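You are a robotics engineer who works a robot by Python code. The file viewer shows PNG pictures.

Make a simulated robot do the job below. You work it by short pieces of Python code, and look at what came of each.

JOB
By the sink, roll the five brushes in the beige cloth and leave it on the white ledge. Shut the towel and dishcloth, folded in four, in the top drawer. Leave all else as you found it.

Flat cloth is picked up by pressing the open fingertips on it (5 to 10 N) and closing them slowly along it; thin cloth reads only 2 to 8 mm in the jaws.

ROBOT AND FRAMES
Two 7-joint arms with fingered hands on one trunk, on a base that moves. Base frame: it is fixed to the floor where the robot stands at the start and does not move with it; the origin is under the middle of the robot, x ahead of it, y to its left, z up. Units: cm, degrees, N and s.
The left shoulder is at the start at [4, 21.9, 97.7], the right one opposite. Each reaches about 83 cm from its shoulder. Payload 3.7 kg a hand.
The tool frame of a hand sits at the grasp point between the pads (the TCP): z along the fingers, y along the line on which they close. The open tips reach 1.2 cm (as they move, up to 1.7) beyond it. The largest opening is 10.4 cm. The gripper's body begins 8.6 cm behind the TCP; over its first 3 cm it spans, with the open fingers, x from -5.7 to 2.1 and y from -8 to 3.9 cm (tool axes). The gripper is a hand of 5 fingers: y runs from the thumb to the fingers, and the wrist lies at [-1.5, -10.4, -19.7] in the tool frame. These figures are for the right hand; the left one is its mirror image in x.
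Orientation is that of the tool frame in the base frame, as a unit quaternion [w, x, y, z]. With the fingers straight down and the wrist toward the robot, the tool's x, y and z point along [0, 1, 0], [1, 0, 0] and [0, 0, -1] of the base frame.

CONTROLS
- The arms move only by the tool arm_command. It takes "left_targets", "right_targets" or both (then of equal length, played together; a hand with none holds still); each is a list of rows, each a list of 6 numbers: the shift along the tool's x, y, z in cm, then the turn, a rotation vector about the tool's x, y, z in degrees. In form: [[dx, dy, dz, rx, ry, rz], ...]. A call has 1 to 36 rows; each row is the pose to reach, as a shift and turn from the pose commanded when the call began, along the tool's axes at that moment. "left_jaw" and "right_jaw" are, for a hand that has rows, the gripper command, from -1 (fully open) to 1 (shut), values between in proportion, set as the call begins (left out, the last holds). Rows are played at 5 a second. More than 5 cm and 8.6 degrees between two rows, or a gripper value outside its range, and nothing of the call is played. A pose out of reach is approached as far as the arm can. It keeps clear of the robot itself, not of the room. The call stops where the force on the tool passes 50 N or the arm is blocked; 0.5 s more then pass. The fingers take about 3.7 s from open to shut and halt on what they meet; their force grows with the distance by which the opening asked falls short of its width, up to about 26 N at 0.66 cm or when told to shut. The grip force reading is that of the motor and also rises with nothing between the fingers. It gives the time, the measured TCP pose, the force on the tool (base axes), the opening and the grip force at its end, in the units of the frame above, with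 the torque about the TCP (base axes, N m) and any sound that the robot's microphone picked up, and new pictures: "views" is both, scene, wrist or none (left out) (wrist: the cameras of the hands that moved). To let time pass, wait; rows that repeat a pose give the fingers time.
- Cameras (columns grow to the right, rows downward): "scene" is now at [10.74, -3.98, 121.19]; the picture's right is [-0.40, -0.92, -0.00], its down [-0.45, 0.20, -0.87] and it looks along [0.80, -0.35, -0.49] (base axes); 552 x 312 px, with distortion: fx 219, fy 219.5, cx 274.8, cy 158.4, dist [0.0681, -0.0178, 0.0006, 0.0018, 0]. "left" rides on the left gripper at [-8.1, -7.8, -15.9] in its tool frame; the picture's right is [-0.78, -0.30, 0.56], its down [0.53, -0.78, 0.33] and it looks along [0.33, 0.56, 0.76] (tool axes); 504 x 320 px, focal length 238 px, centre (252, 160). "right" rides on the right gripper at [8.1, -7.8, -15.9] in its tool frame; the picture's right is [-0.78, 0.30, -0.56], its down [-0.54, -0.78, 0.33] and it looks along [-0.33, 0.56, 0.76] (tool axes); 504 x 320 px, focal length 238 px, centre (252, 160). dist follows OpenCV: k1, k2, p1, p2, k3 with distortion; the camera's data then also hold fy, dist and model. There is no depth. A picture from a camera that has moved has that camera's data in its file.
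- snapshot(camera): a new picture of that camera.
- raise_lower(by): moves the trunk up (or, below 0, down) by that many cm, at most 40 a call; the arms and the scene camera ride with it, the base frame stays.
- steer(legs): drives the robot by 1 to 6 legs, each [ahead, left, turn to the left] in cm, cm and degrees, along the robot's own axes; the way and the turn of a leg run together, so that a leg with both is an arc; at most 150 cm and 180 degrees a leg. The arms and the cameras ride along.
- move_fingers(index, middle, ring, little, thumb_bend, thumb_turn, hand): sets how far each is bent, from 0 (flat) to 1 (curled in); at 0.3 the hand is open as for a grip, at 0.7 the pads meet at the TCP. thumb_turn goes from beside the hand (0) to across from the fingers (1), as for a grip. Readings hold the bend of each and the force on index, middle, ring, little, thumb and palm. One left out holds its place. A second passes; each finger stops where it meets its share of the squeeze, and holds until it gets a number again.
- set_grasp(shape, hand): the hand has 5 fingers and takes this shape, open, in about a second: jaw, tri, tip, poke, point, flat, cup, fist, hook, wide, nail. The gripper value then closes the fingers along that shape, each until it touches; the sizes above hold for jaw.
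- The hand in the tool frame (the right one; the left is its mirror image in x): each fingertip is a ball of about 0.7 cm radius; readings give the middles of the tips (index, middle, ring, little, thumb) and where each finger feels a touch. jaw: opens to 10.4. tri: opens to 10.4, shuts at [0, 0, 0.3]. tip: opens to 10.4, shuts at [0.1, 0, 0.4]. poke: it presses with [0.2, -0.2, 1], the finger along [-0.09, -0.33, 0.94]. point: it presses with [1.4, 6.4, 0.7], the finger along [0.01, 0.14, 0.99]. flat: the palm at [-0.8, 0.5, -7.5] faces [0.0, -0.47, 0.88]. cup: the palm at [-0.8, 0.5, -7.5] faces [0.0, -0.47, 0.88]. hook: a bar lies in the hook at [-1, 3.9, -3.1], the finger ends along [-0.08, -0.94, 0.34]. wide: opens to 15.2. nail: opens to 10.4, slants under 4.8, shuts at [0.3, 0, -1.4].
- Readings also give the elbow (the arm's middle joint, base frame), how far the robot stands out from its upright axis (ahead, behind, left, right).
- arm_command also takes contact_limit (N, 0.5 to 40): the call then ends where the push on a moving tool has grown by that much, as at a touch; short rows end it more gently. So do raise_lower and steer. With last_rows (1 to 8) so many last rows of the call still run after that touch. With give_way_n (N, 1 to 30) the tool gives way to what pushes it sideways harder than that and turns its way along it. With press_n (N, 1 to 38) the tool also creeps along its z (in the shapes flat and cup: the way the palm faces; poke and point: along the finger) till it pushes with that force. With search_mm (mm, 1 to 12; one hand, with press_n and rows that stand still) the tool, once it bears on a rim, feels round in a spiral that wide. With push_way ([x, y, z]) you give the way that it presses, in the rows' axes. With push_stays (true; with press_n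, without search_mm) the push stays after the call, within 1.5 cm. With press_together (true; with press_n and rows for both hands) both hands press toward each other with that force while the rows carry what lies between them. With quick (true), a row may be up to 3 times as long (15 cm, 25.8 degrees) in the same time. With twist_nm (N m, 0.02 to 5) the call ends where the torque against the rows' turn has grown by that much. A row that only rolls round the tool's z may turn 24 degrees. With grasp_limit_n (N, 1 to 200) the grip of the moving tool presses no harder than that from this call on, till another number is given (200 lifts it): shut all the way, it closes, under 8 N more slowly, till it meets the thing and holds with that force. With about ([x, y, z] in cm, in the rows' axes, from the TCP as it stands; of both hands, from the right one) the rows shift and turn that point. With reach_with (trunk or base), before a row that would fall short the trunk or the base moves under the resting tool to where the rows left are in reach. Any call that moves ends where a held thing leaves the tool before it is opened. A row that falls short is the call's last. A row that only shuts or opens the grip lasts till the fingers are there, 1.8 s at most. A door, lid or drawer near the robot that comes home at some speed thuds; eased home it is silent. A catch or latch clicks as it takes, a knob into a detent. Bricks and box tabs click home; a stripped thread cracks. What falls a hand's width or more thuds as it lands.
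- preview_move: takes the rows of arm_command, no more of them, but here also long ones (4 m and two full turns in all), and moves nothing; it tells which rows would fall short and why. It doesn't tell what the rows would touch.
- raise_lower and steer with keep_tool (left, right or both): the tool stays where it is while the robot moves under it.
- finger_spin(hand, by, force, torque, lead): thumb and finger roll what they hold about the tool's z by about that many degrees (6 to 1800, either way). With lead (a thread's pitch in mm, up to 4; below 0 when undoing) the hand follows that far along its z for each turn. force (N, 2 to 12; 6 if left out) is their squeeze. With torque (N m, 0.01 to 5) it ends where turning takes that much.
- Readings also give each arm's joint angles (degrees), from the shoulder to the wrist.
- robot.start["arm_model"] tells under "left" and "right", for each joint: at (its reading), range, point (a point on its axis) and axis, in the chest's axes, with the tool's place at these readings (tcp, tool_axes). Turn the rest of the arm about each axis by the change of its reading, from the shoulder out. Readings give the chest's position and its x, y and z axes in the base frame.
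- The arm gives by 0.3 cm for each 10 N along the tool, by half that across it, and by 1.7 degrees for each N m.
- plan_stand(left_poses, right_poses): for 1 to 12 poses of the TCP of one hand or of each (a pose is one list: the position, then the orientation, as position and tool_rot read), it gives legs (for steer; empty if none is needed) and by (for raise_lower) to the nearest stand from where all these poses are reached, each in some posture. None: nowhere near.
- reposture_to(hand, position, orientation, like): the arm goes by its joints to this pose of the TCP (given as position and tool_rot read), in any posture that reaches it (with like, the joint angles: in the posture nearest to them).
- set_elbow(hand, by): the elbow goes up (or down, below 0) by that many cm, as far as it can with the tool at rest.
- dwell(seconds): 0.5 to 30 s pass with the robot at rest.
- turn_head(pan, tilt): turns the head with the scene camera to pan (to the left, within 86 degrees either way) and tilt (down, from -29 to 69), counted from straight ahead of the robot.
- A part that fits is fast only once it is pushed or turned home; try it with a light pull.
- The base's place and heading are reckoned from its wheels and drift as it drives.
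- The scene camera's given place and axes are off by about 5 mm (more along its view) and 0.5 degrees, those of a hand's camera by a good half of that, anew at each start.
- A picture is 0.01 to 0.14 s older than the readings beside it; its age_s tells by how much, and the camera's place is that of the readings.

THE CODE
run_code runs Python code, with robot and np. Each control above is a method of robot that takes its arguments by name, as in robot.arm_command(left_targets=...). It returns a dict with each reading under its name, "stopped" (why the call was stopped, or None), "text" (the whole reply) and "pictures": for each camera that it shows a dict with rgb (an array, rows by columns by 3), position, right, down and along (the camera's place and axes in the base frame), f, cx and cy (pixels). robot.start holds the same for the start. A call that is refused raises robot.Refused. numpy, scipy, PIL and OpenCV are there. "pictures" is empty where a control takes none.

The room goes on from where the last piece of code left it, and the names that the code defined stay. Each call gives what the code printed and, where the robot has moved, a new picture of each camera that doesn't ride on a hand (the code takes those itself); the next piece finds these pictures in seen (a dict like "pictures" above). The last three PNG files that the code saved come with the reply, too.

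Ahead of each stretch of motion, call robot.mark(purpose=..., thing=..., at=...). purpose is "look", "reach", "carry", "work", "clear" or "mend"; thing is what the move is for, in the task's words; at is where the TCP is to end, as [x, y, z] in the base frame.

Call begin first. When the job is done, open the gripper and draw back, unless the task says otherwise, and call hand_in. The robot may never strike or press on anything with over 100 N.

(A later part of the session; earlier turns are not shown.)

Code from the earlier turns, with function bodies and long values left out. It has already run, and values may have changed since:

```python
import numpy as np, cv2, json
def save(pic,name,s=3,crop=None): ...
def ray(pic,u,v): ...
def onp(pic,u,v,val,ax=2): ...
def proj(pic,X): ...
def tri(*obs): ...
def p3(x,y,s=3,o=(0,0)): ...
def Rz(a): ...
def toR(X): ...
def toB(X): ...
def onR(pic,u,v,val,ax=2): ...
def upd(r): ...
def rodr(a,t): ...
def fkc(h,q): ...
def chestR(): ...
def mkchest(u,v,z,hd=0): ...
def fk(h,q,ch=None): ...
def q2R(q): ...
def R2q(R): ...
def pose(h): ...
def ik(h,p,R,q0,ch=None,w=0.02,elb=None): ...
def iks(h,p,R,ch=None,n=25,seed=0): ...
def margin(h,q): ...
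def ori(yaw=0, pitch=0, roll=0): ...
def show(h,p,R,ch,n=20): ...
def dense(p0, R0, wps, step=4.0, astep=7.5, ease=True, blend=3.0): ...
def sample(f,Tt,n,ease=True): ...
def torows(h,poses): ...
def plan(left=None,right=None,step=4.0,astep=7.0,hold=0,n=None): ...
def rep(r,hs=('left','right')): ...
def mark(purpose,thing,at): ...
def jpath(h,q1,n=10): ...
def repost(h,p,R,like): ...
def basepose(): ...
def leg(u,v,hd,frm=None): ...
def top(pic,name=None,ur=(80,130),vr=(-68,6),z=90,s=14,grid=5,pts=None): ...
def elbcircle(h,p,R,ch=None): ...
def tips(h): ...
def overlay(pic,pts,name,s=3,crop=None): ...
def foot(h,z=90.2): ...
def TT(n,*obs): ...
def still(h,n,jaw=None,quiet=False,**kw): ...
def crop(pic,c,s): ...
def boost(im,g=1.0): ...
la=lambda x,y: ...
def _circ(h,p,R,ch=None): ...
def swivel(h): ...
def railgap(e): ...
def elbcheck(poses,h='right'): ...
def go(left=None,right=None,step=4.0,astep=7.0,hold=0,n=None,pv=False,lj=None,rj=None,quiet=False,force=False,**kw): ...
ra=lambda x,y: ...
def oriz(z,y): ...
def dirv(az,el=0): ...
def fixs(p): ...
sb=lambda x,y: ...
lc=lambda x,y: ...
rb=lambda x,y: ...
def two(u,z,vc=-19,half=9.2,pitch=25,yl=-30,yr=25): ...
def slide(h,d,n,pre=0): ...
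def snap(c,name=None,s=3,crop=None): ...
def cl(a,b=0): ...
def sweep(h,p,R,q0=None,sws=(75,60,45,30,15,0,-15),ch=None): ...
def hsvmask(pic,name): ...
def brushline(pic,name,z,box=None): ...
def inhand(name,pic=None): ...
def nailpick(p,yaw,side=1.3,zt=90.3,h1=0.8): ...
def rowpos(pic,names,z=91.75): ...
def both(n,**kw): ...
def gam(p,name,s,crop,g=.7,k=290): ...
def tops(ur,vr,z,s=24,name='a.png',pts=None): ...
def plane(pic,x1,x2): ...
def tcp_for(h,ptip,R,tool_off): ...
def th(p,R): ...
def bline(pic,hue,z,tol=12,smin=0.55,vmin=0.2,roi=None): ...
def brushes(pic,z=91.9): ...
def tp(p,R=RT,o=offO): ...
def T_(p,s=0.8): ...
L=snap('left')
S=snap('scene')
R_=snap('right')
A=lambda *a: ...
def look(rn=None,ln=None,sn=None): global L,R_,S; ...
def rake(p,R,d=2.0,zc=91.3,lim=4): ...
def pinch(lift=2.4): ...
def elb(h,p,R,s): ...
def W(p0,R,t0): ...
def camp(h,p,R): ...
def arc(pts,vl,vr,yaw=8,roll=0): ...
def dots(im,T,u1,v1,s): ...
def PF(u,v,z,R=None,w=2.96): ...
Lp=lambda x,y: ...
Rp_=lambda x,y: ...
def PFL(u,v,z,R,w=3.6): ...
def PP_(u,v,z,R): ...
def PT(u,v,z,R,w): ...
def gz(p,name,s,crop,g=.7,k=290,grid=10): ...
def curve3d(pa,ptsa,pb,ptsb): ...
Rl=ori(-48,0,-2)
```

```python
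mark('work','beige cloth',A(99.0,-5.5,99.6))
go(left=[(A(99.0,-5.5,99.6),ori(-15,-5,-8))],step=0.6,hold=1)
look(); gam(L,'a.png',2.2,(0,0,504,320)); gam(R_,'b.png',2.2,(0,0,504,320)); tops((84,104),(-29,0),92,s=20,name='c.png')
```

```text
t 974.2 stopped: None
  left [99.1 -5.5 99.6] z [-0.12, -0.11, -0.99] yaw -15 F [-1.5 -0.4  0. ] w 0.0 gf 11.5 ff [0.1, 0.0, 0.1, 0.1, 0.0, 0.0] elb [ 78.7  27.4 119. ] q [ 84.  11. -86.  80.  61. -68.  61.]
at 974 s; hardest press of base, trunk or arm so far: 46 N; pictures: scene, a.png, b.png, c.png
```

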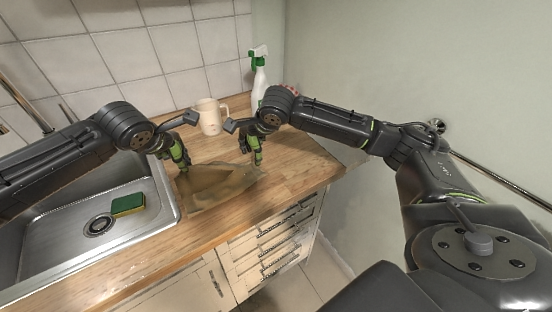

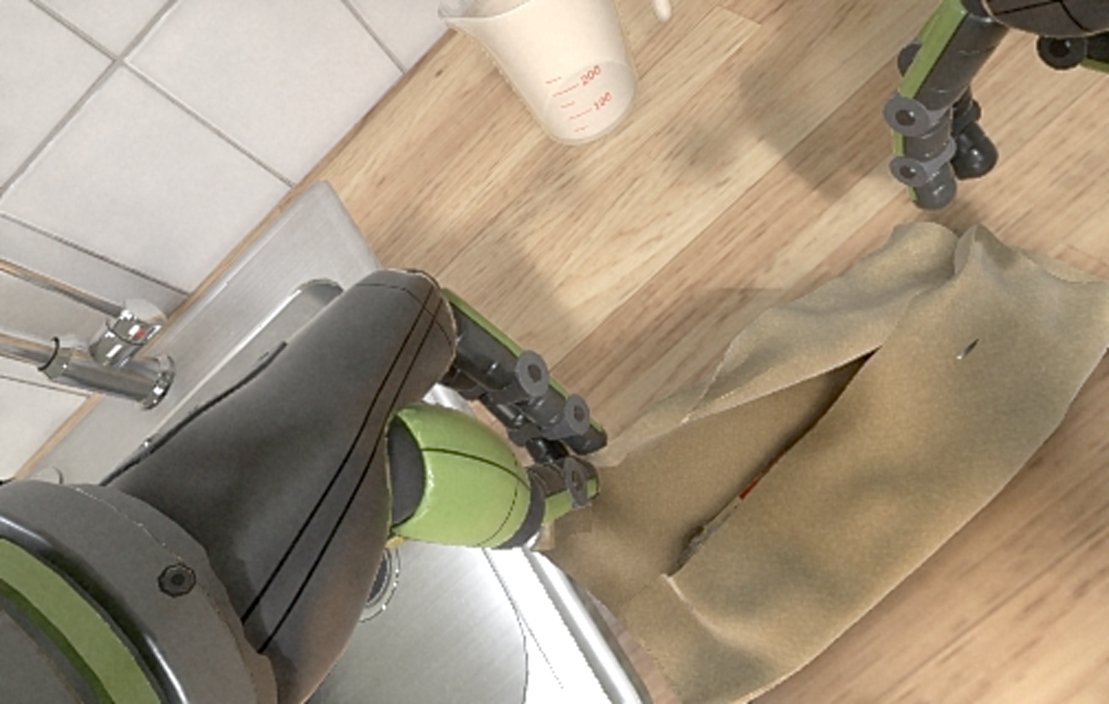

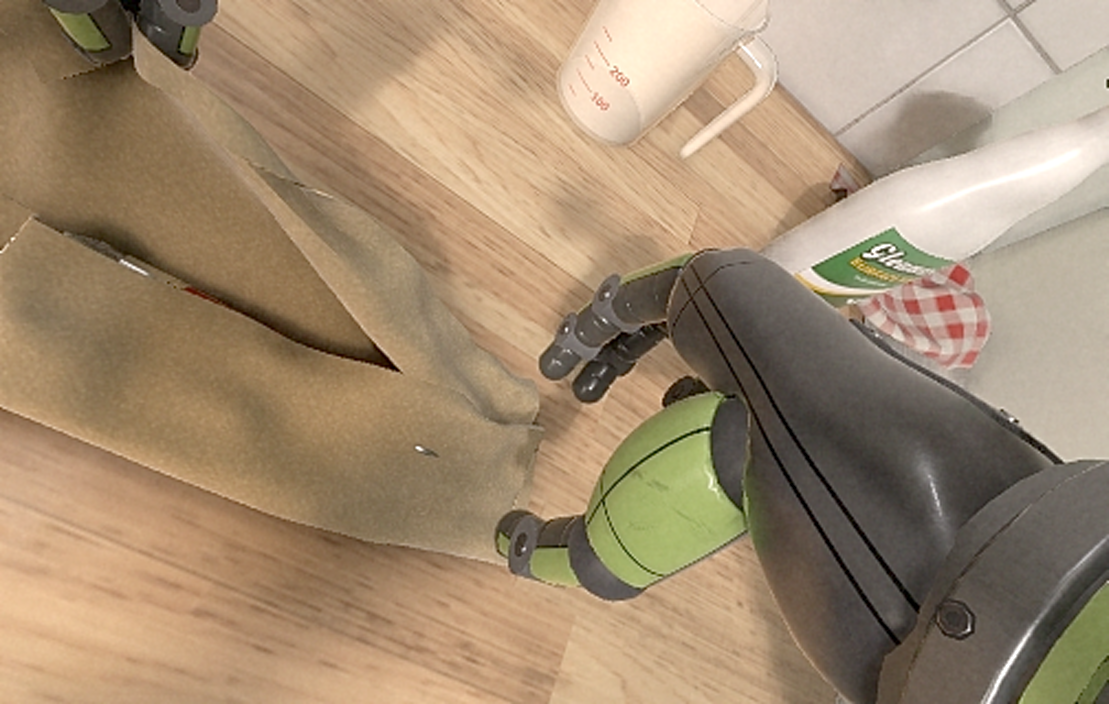

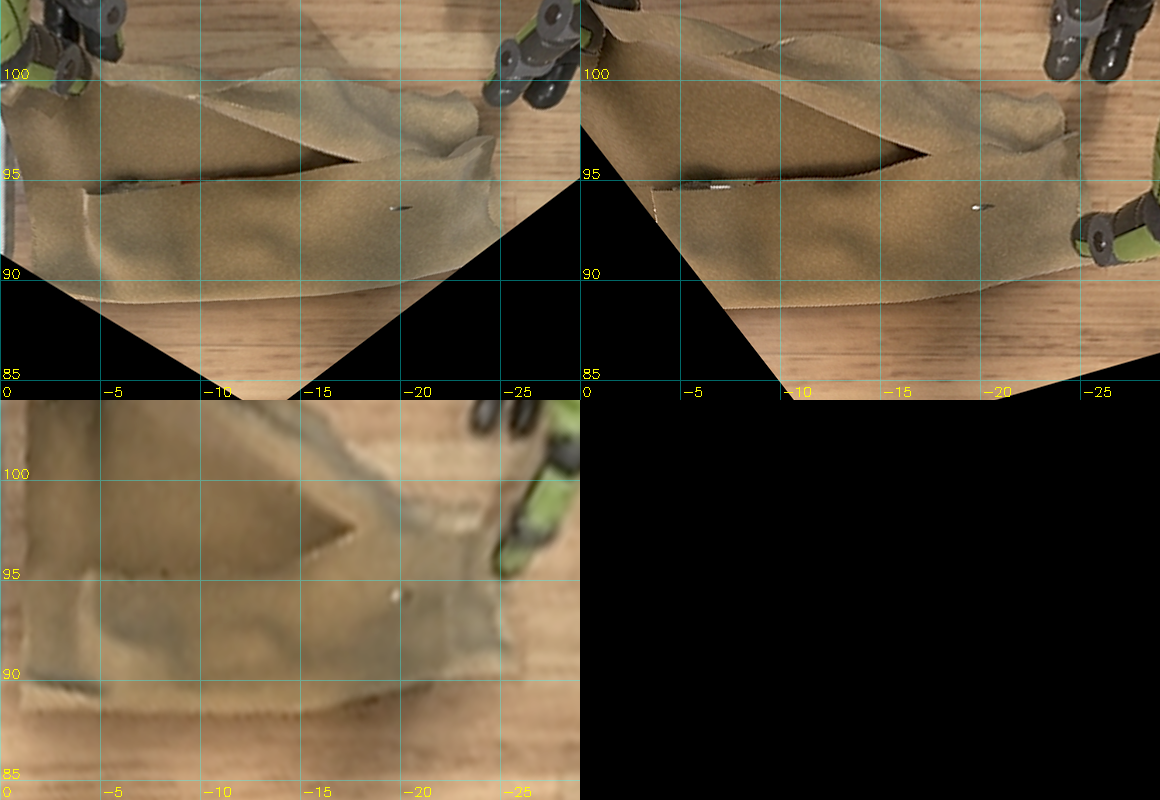

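```python
gz(L,'a.png',5,(280,80,500,220)); gz(R_,'b.png',6,(90,60,270,220)); gz(S,'c.png',8,(160,140,300,230))
```

```text
at 974 s; hardest press of base, trunk or arm so far: 46 N; pictures: a.png, b.png, c.png
```

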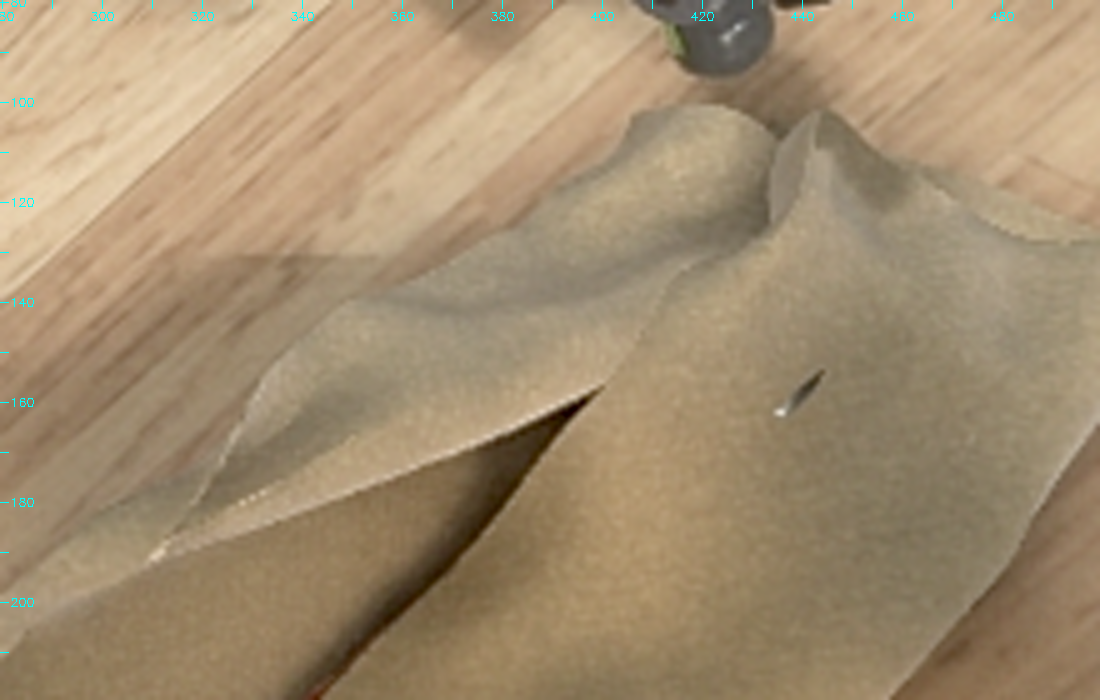

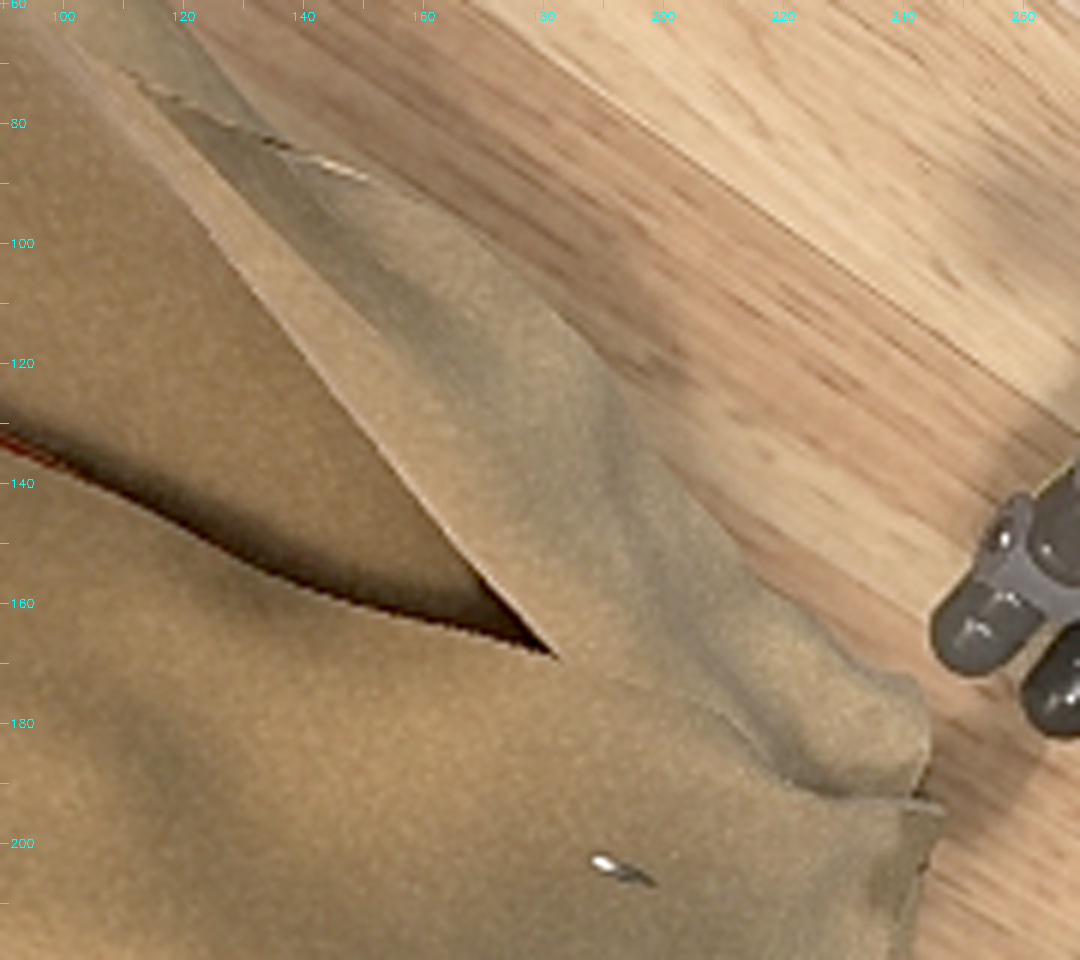

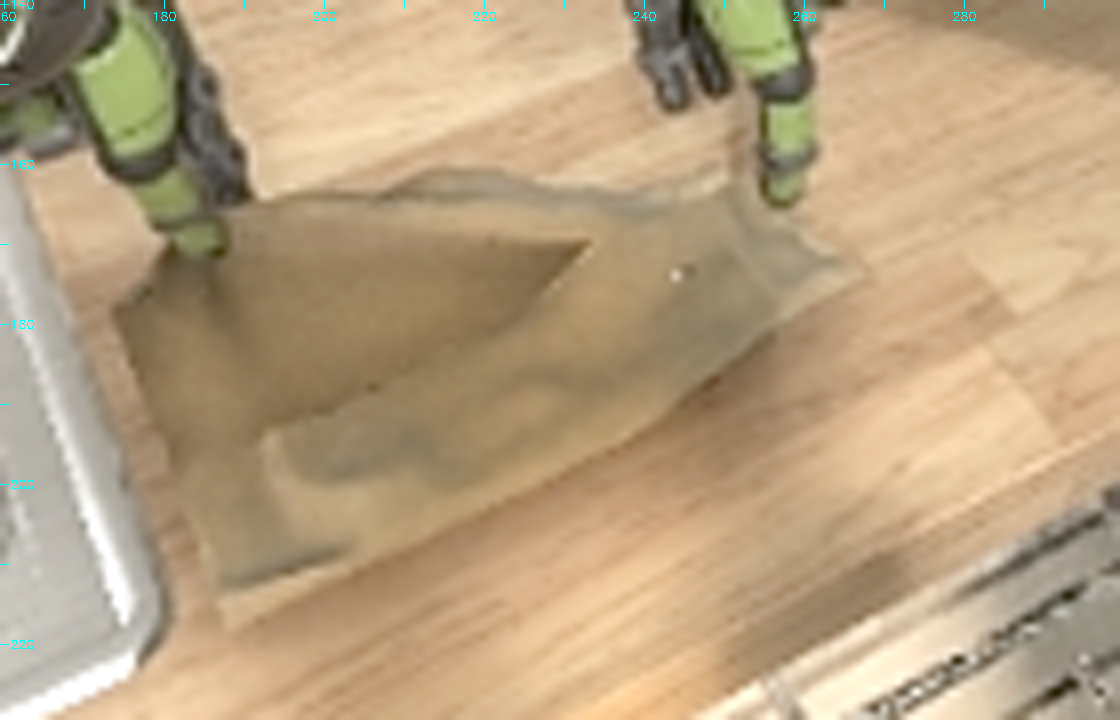

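```python
curve3d(L,[(310,190),(320,178),(327,165),(333,153),(346,141),(365,134),(382,125),(392,116),(405,104),(418,100),(430,103)],R_,[(110,72),(125,79),(140,85),(152,90),(168,99),(182,113),(193,126),(203,140),(216,156),(232,170),(242,173),(244,182),(242,192)])
TT('fold2 meets inner',(L,400,157),(R_,182,169))
TT('inner corner R',(L,443,102),(R_,246,194))
TT('ferrule',(L,435.5,162),(R_,189.5,203))
TT('ferrule2',(L,444,154),(R_,198,206.5))
curve3d(L,[(330,184),(350,177),(370,170),(390,161)],R_,[(105,78),(125,101),(145,124),(165,149),(182,169)])
curve3d(L,[(345,217),(360,203),(380,182),(400,157),(415,134),(432,126)],R_,[(90,132),(110,141),(135,155),(160,162),(182,169),(205,177),(222,191),(246,194)])
print(fk if False else '', tips('right'))
```

```text
(310, 190) [110.  72.] [97.3 -9.6 98.8] 0.08
(320, 178) [125.  79.] [ 97.2 -10.7  99.2] 0.0
(327, 165) [144.  87.] [ 97.7 -11.8  98.9] 0.0
(333, 153) [162.  96.] [ 98.4 -13.   98. ] 0.01
(346, 141) [183. 114.] [ 99.2 -14.9  96.2] 0.0
(365, 134) [192. 125.] [ 98.2 -16.   97.2] 0.0
(382, 125) [210. 149.] [ 98.8 -18.7  94.1] 0.0
(392, 116) [225. 164.] [ 99.9 -21.4  90.7] 0.0
(405, 104) [238. 172.] [100.  -23.4  90.4] 0.0
(418, 100) [244. 180.] [ 99.3 -24.3  90.8] 0.0
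(430, 103) [234. 171.] [ 96.6 -20.9  97.1] 0.0
fold2 meets inner [ 95.5 -17.4  93.9] [0.0, 0.0]
inner corner R [ 97.2 -24.6  92.2] [0.11, 0.11]
ferrule [ 93.7 -19.8  91.6] [0.06, 0.06]
ferrule2 [ 93.7 -20.6  92. ] [0.04, 0.04]
(330, 184) [130. 106.] [ 97.3 -11.2  95.8] 0.0
(350, 177) [142. 121.] [ 96.4 -12.7  96.4] 0.0
(370, 170) [156. 138.] [ 95.9 -14.3  96.3] 0.0
(390, 161) [175. 160.] [ 95.8 -16.4  94.4] 0.0
(345, 217) [100. 136.] [ 94.8 -10.2  92.9] 0.0
(360, 203) [122. 148.] [ 94.9 -12.2  92.7] 0.0
(380, 182) [151. 160.] [ 95.1 -14.7  93.3] 0.01
(400, 157) [182. 169.] [ 95.5 -17.4  93.9] 0.0
(415, 134) [211. 182.] [ 96.6 -20.6  91.9] 0.0
(432, 126) [219. 189.] [ 95.9 -21.4  93.3] 0.0
 [[ 97.7 -22.   97.4]
 [ 97.8 -23.9  97.3]
 [ 94.2 -25.9 103.5]
 [ 94.2 -27.  104.1]
 [ 91.1 -22.9  98. ]]
at 974 s; hardest press of base, trunk or arm so far: 46 N; pictures: none, as the robot has not moved
```

```python
print(toR(L['position']),toR(R_['position']),toR(S['position']))
hemS=[(190,165.5),(200,163.5),(207,163.5),(213,160.7),(221,160.3),(228,162.3),(235,163),(241,163.5),(246,162.5),(251,161.5)]
curve3d(R_,[(110,72),(125,79),(140,85),(152,90),(168,99),(182,113),(193,126),(203,140),(216,156),(232,170),(242,173)],S,hemS)
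print()
curve3d(L,[(310,190),(320,178),(327,165),(333,153),(346,141),(365,134),(382,125),(392,116),(405,104)],S,hemS)
TT('fold2 meets inner',(S,233,169.5),(R_,182,169))
TT('ferrule',(S,244,173.3),(R_,189.5,203))
```

```text
[ 91.3  -9.5 117.2] [ 87.8 -15.9 115. ] [ 52.3  -4.  143. ]
(110, 72) [205. 164.] [ 96.4 -10.1 100.1] 0.0
(125, 79) [207. 164.] [ 97.2 -10.7  99.1] 0.01
(140, 85) [209. 162.] [ 97.8 -11.4  98.6] 0.0
(152, 90) [211. 161.] [ 98.3 -12.2  98.2] 0.0
(168, 99) [215. 161.] [ 98.8 -13.3  97.4] 0.01
(182, 113) [220. 160.] [ 98.9 -14.8  96.7] 0.01
(193, 126) [225. 161.] [ 99.3 -16.2  95.2] 0.02
(203, 140) [230. 162.] [ 99.3 -17.7  93.8] 0.01
(216, 156) [237. 163.] [ 99.3 -19.8  92.2] 0.01
(232, 170) [245. 163.] [ 99.8 -22.6  90.5] 0.01
(242, 173) [248. 162.] [101.  -24.4  88.8] 0.01

(310, 190) [202. 164.] [ 96.6  -9.5 100.3] 0.01
(320, 178) [207. 164.] [ 97.2 -10.7  99.1] 0.01
(327, 165) [211. 162.] [ 97.8 -11.8  98.6] 0.01
(333, 153) [214. 161.] [ 98.5 -13.   97.9] 0.01
(346, 141) [220. 160.] [ 99.  -14.7  96.6] 0.0
(365, 134) [228. 162.] [ 99.  -16.8  94.6] 0.0
(382, 125) [235. 163.] [ 99.1 -19.1  92.9] 0.0
(392, 116) [241. 163.] [ 99.9 -21.4  90.8] 0.0
(405, 104) [247. 162.] [100.3 -23.8  89.7] 0.01
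fold2 meets inner [ 95.4 -17.2  94.6] [0.15, 0.15]
ferrule [ 93.3 -19.4  93.5] [0.01, 0.01]
at 974 s; hardest press of base, trunk or arm so far: 46 N; pictures: none, as the robot has not moved
```

```python
Rr=ori(0,-28,20); Rl=ori(-8,-5,-16)
pl=A(99.0,-5.5,99.4)
P1=PF(101.6,-17,96.0,Rr,5.2); P2=PF(101.2,-16.4,93.2,Rr,5.2); P3=PF(98.7,-16.4,93.2,Rr,5.2)
for P in (P1,P2,P3): print(P,camp('right',P,Rr),camp('left',pl,Rl),np.linalg.norm(camp('right',P,Rr)-camp('left',pl,Rl)),'thumb',P+Rr@A(0,-3.4,.25))
go(left=[(pl,Rl)],right=[(P1,Rr),(P2,Rr),(P3,Rr)],step=1.5,pv=True)
```

```text
[ 98.9 -16.9  97.9] [100.3 -14.7 117.2] [ 92.3  -8.  117.5] 10.416567366335517 thumb [ 95.8 -16.8  99.3]
[ 98.5 -16.3  95.1] [ 99.9 -14.1 114.4] [ 92.3  -8.  117.5] 10.200760936990942 thumb [ 95.4 -16.2  96.5]
[ 96.  -16.3  95.1] [ 97.4 -14.1 114.4] [ 92.3  -8.  117.5] 8.516019077464541 thumb [ 92.9 -16.2  96.5]
swivel, rail gap now, with drift: (71, np.float64(7.7), np.float64(7.7))
10 rows: every row is in reach
at 974 s; hardest press of base, trunk or arm so far: 46 N; pictures: scene
```

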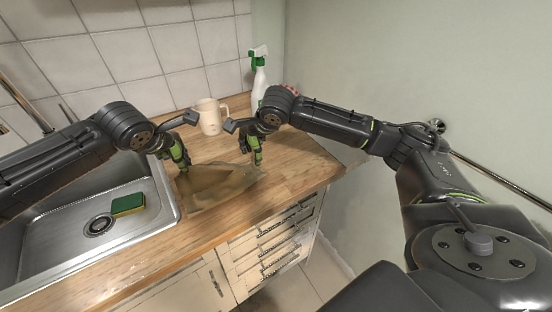

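```python
mark('reach','beige cloth',P3)
go(left=[(pl,Rl),(pl,Rl,),(pl+A(0,0,.01),Rl)],right=[(A(98,-20.5,98.5),ori(0,-18,14),1.6),(P1,Rr,1.4),(P2,Rr,1.0),(P3,Rr,0.7)],hold=1)
print(tips('right'))
look(); gam(L,'a.png',2.2,(0,0,504,320)); gam(R_,'b.png',2.2,(0,0,504,320)); gz(S,'c.png',8,(160,120,300,230))
```

```text
t 977.7 stopped: None
  left [99.  -5.5 99.4] z [-0.12, -0.26, -0.96] yaw -8 F [-1.9 -0.3  0. ] w 0.0 gf 11.0 ff [0.0, 0.0, 0.1, 0.0, 0.0, 0.0] elb [ 78.2  29.2 117.5] q [ 81.  14. -83.  84.  58. -66.  70.]
  right [ 96.  -16.3  95.1] z [-0.44, 0.35, -0.83] yaw 0 F [-0.2 -1.6 -0.8] w 5.2 gf 0.1 ff [0.1, 0.0, 0.0, 0.0, 0.1, 0.0] elb [ 70.1 -39.2 110.4] q [ 61.  38. -54.  83.  72. -85.  46.]
[[ 98.8 -15.2  93.5]
 [ 98.6 -17.   92.9]
 [ 97.4 -20.6  99.2]
 [ 97.4 -21.8  99.5]
 [ 92.8 -16.1  96.5]]
at 978 s; hardest press of base, trunk or arm so far: 46 N; pictures: scene, a.png, b.png, c.png
```

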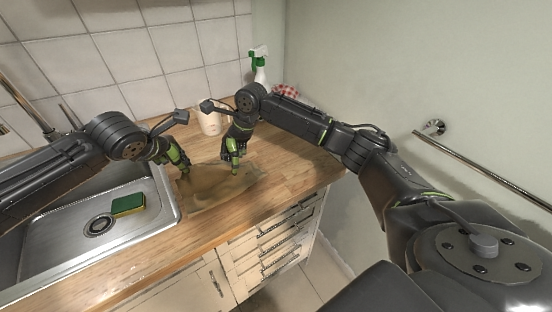

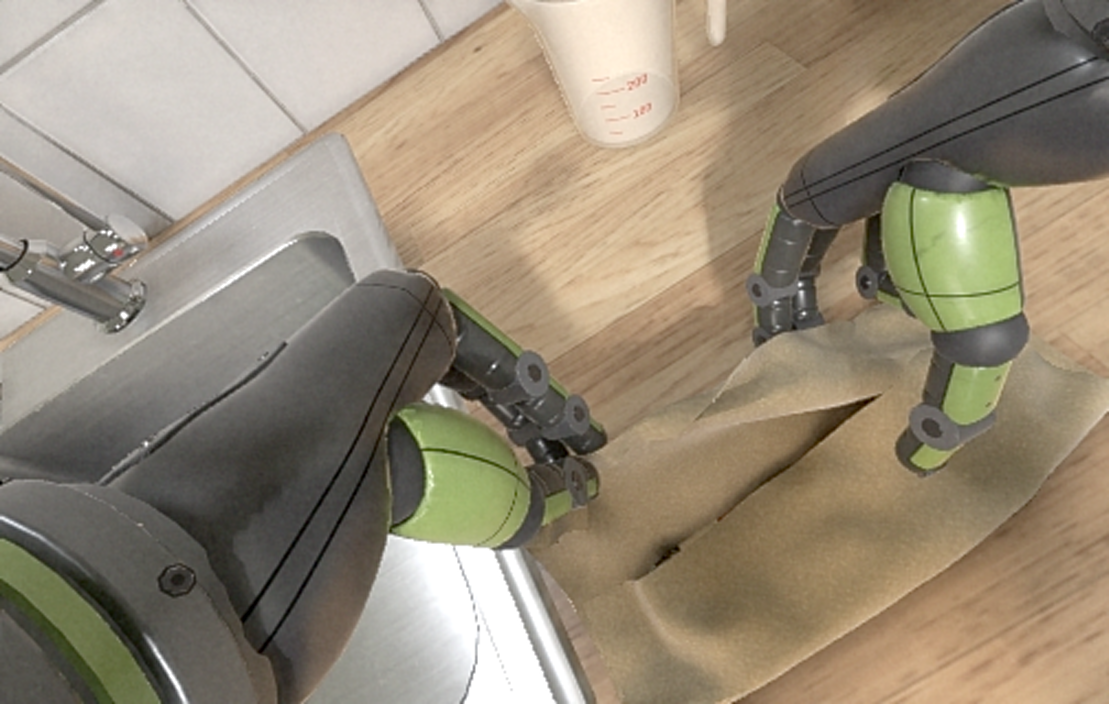

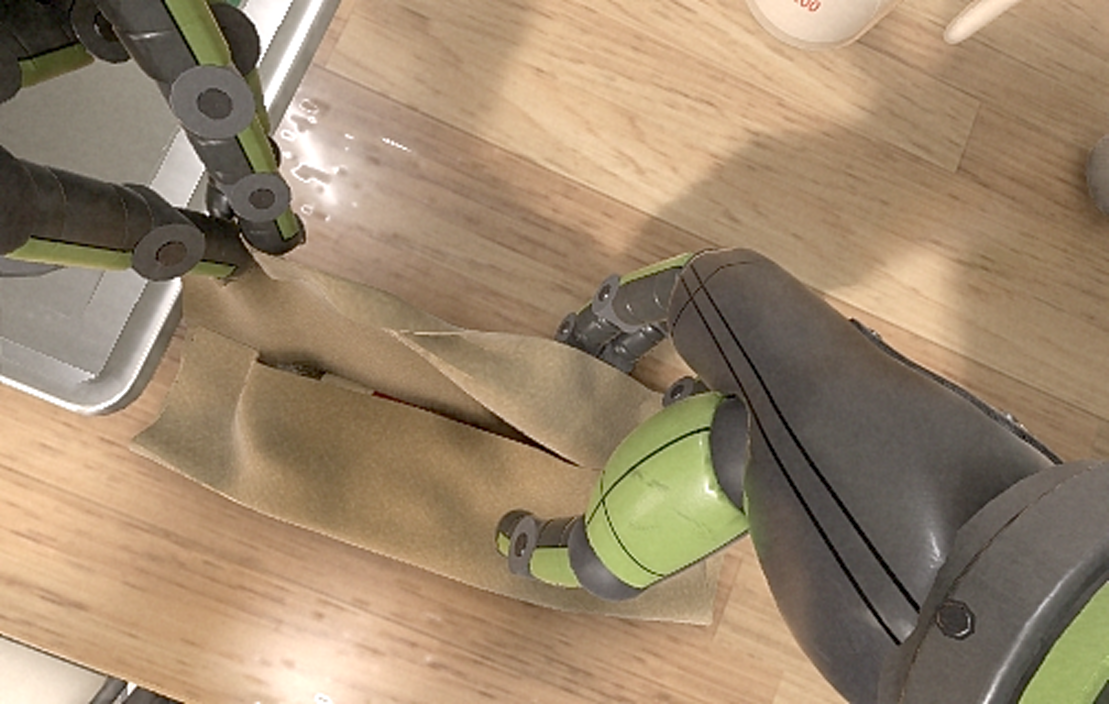

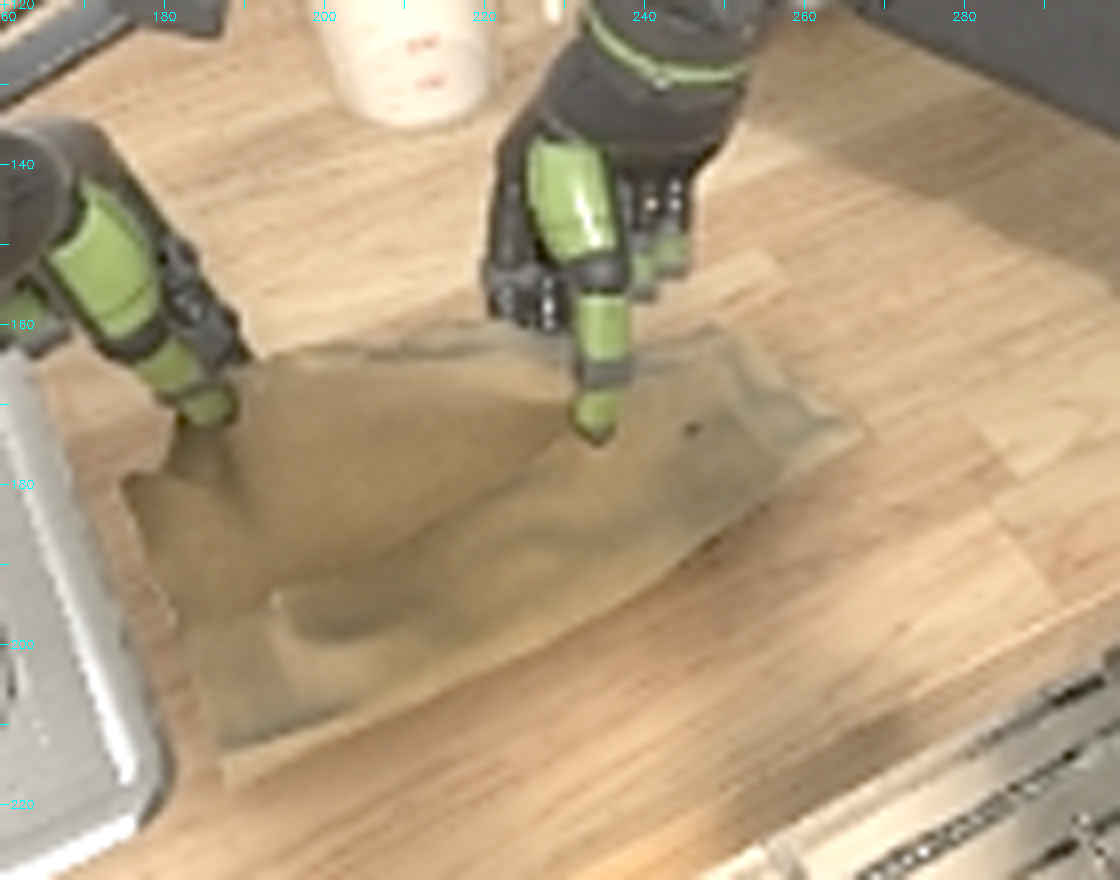

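```python
Rr=ori(0,-28,16)
P4=PF(98.3,-17.6,93.7,Rr,4.4); P5=PF(98.1,-19.8,94.6,Rr,3.6)
mark('reach','beige cloth',P5)
go(right=[(P4,Rr,0.5),(P5,Rr,0.5)],rj=0.3,hold=1)
print(tips('right'))
look(); gam(L,'a.png',2.2,(0,0,504,320)); gam(R_,'b.png',2.2,(0,0,504,320)); gz(S,'c.png',8,(160,120,300,230))
```

```text
t 979.8 stopped: None
  right [ 96.1 -19.7  96.2] z [-0.45, 0.28, -0.85] yaw 0 F [-0.1 -1.1 -0.8] w 3.58 gf 0.0 ff [0.0, 0.0, 0.0, 0.1, 0.0, 0.1] elb [ 69.9 -40.1 111.6] q [ 63.  41. -54.  82.  72. -88.  42.]
[[ 98.2 -18.7  94.9]
 [ 98.  -20.4  94.5]
 [ 97.6 -23.7 100.6]
 [ 97.6 -24.9 101. ]
 [ 93.7 -19.6  97.1]]
at 980 s; hardest press of base, trunk or arm so far: 46 N; pictures: scene, a.png, b.png, c.png
```

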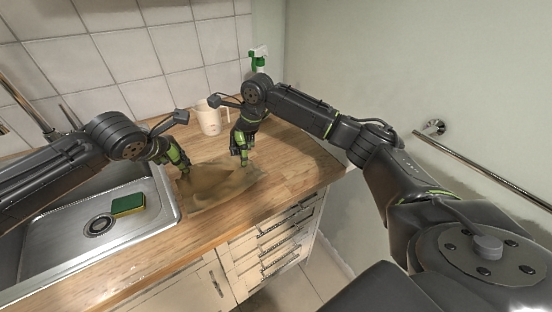

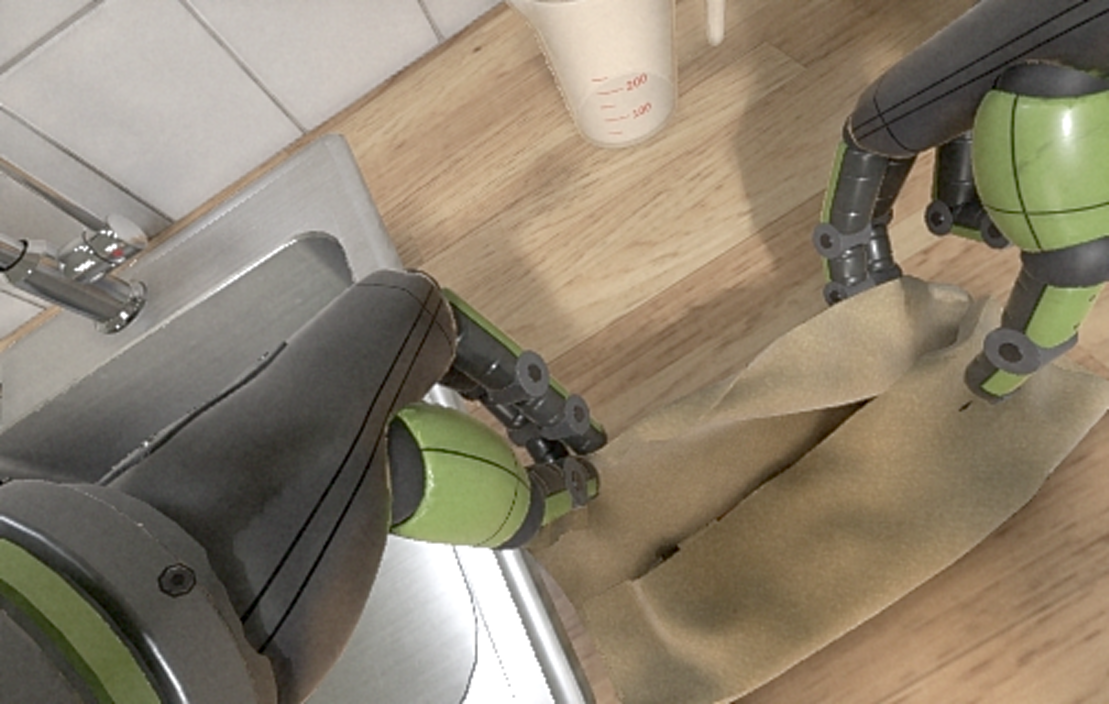

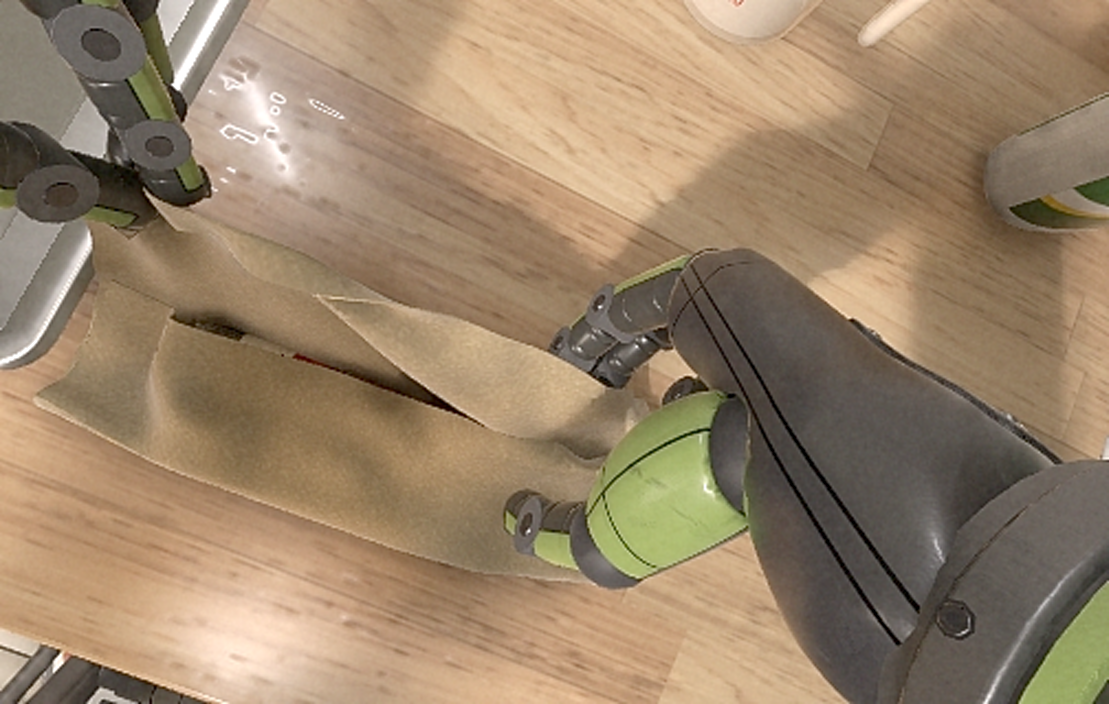

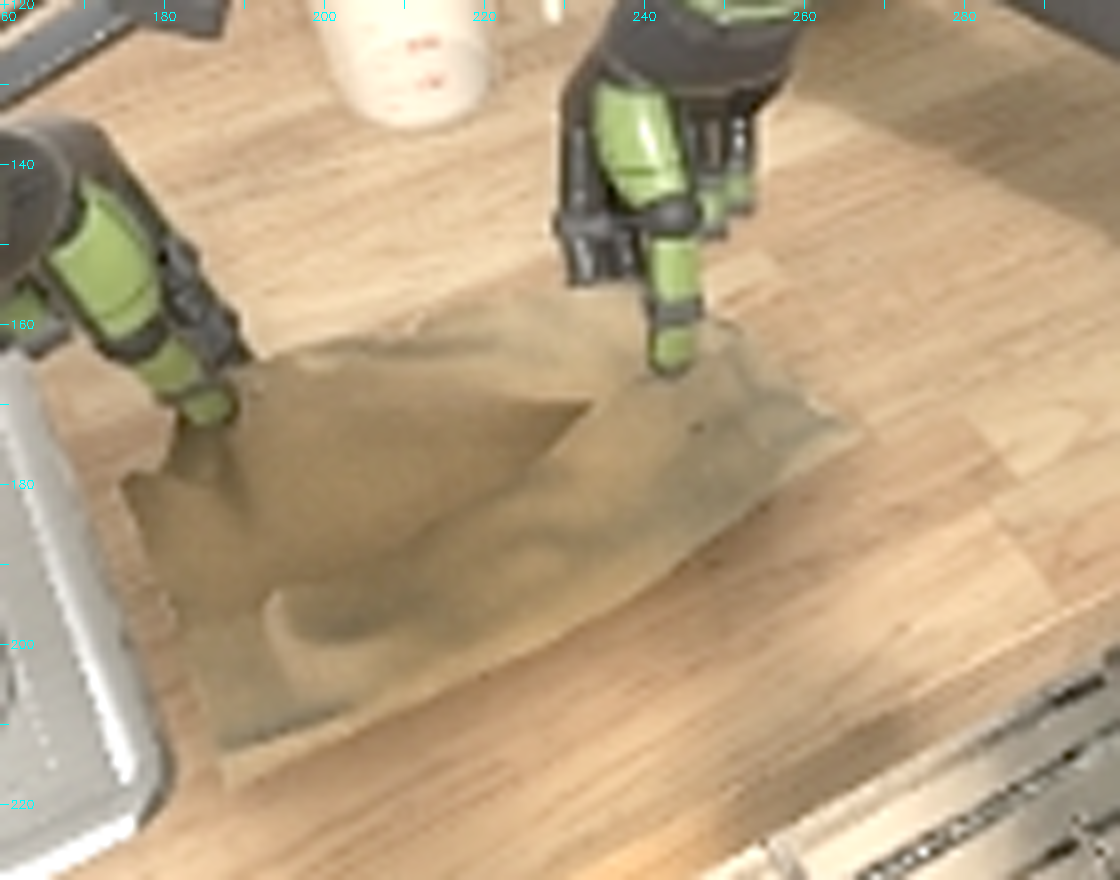

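```python
Rr=ori(0,-27,13)
P6=PF(97.9,-21.1,94.9,Rr,2.2)
go(right=[(P6,Rr,0.45)],rj=0.58,quiet=True)
look(); gz(R_,'a.png',6,(180,110,360,260))
P7=PF(97.5,-21.1,95.1,Rr,0.0)
go(right=[(P7,Rr,0.2)],rj=1.0,hold=2,grasp_limit_n=11)
print(tips('right'))
look(); gam(L,'b.png',2.2,(0,0,504,320)); gam(R_,'c.png',2.2,(0,0,504,320))
```

```text
t 983.1 stopped: None
  right [ 97.  -20.9  95.8] z [-0.44, 0.23, -0.87] yaw 0 F [-0.3 -0.6 -0.6] w 0.0 gf 10.8 ff [0.1, 0.0, 0.0, 0.0, 0.0, 0.0] elb [ 70.3 -39.7 111.9] q [ 64.  40. -55.  80.  70. -88.  38.]
[[ 97.1 -20.   95.7]
 [ 96.9 -21.3  95.2]
 [ 98.8 -24.6 100.8]
 [ 99.  -25.8 101.2]
 [ 96.1 -20.9  95.8]]
at 984 s; hardest press of base, trunk or arm so far: 46 N; pictures: scene, a.png, b.png, c.png
```

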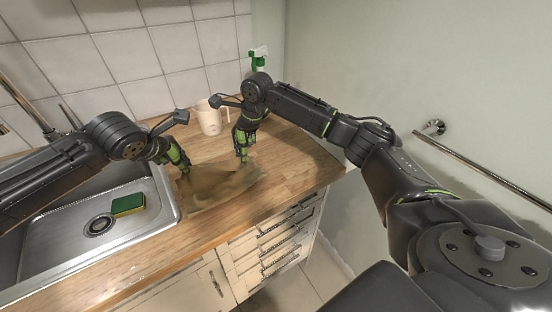

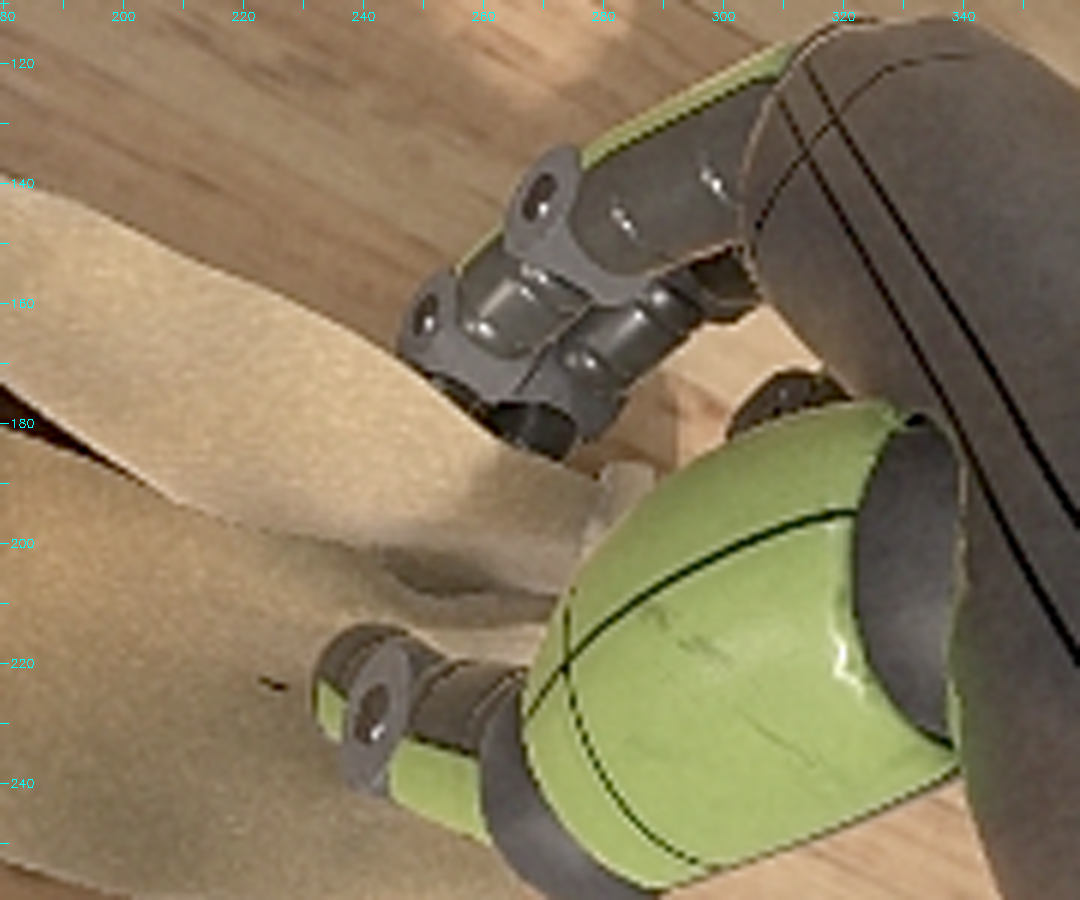

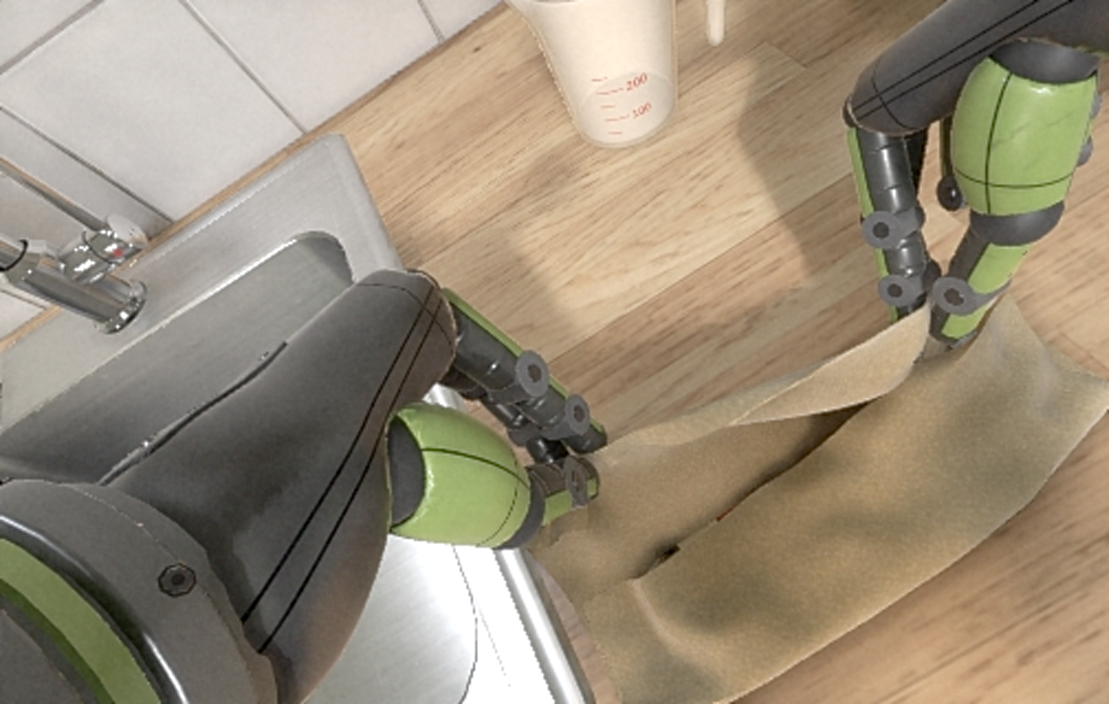

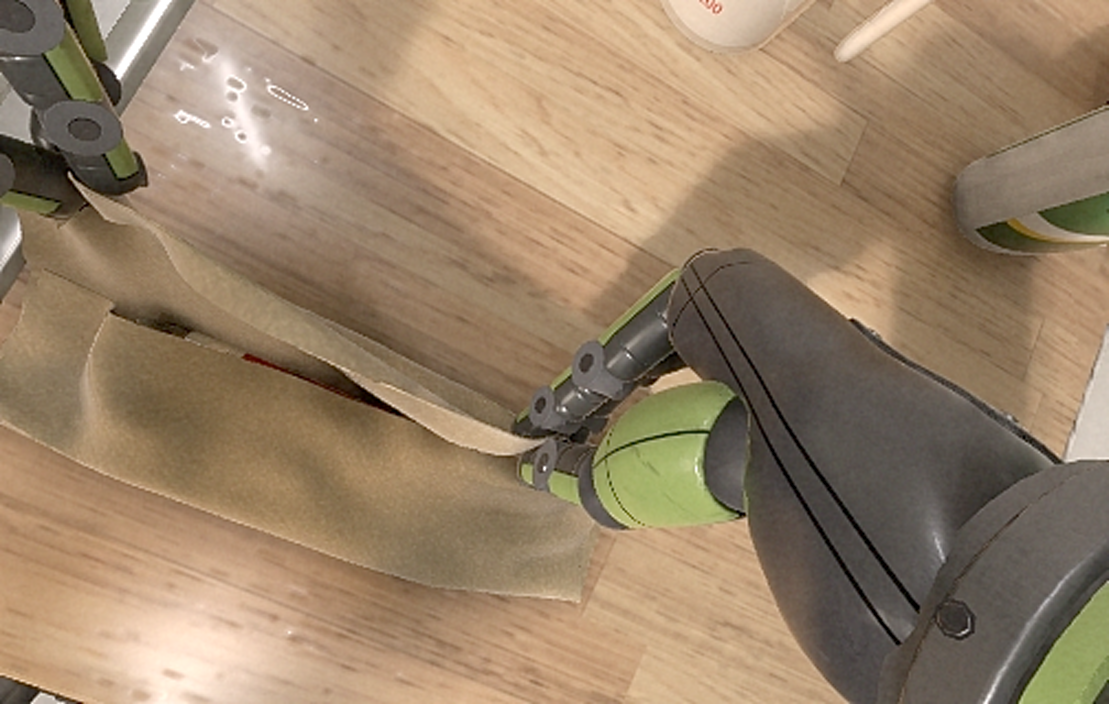

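```python
mark('work','beige cloth',A(98.2,-22.8,99.2))
go(left=[(A(98.2,-5.8,99.2),ori(-6,-5,-14),0.5)],right=[(A(97.6,-21.8,97.5),ori(0,-18,13),0.5),(A(98.2,-22.8,99.2),ori(2,-8,12),0.5)],hold=1)
look(); gam(L,'a.png',2.2,(0,0,504,320)); gam(R_,'b.png',2.2,(0,0,504,320)); gz(S,'c.png',8,(160,120,300,230))
```

```text
t 986.2 stopped: None
  left [98.2 -5.9 99.2] z [-0.11, -0.24, -0.96] yaw -6 F [-1.3 -3.8 -0.3] w 0.0 gf 11.2 ff [0.1, 0.0, 0.0, 0.1, 0.1, 0.0] elb [ 78.3  28.4 117.6] q [ 82.  13. -84.  84.  56. -69.  75.]
  right [ 98.3 -22.7  99.2] z [-0.14, 0.2, -0.97] yaw 2 F [ 0.   3.7 -0.4] w 0.0 gf 11.5 ff [0.0, 0.1, 0.0, 0.1, 0.0, 0.0] elb [ 66.6 -43.6 112.2] q [ 60.  49. -51.  96.  63. -76.  39.]
at 986 s; hardest press of base, trunk or arm so far: 46 N; pictures: scene, a.png, b.png, c.png
```

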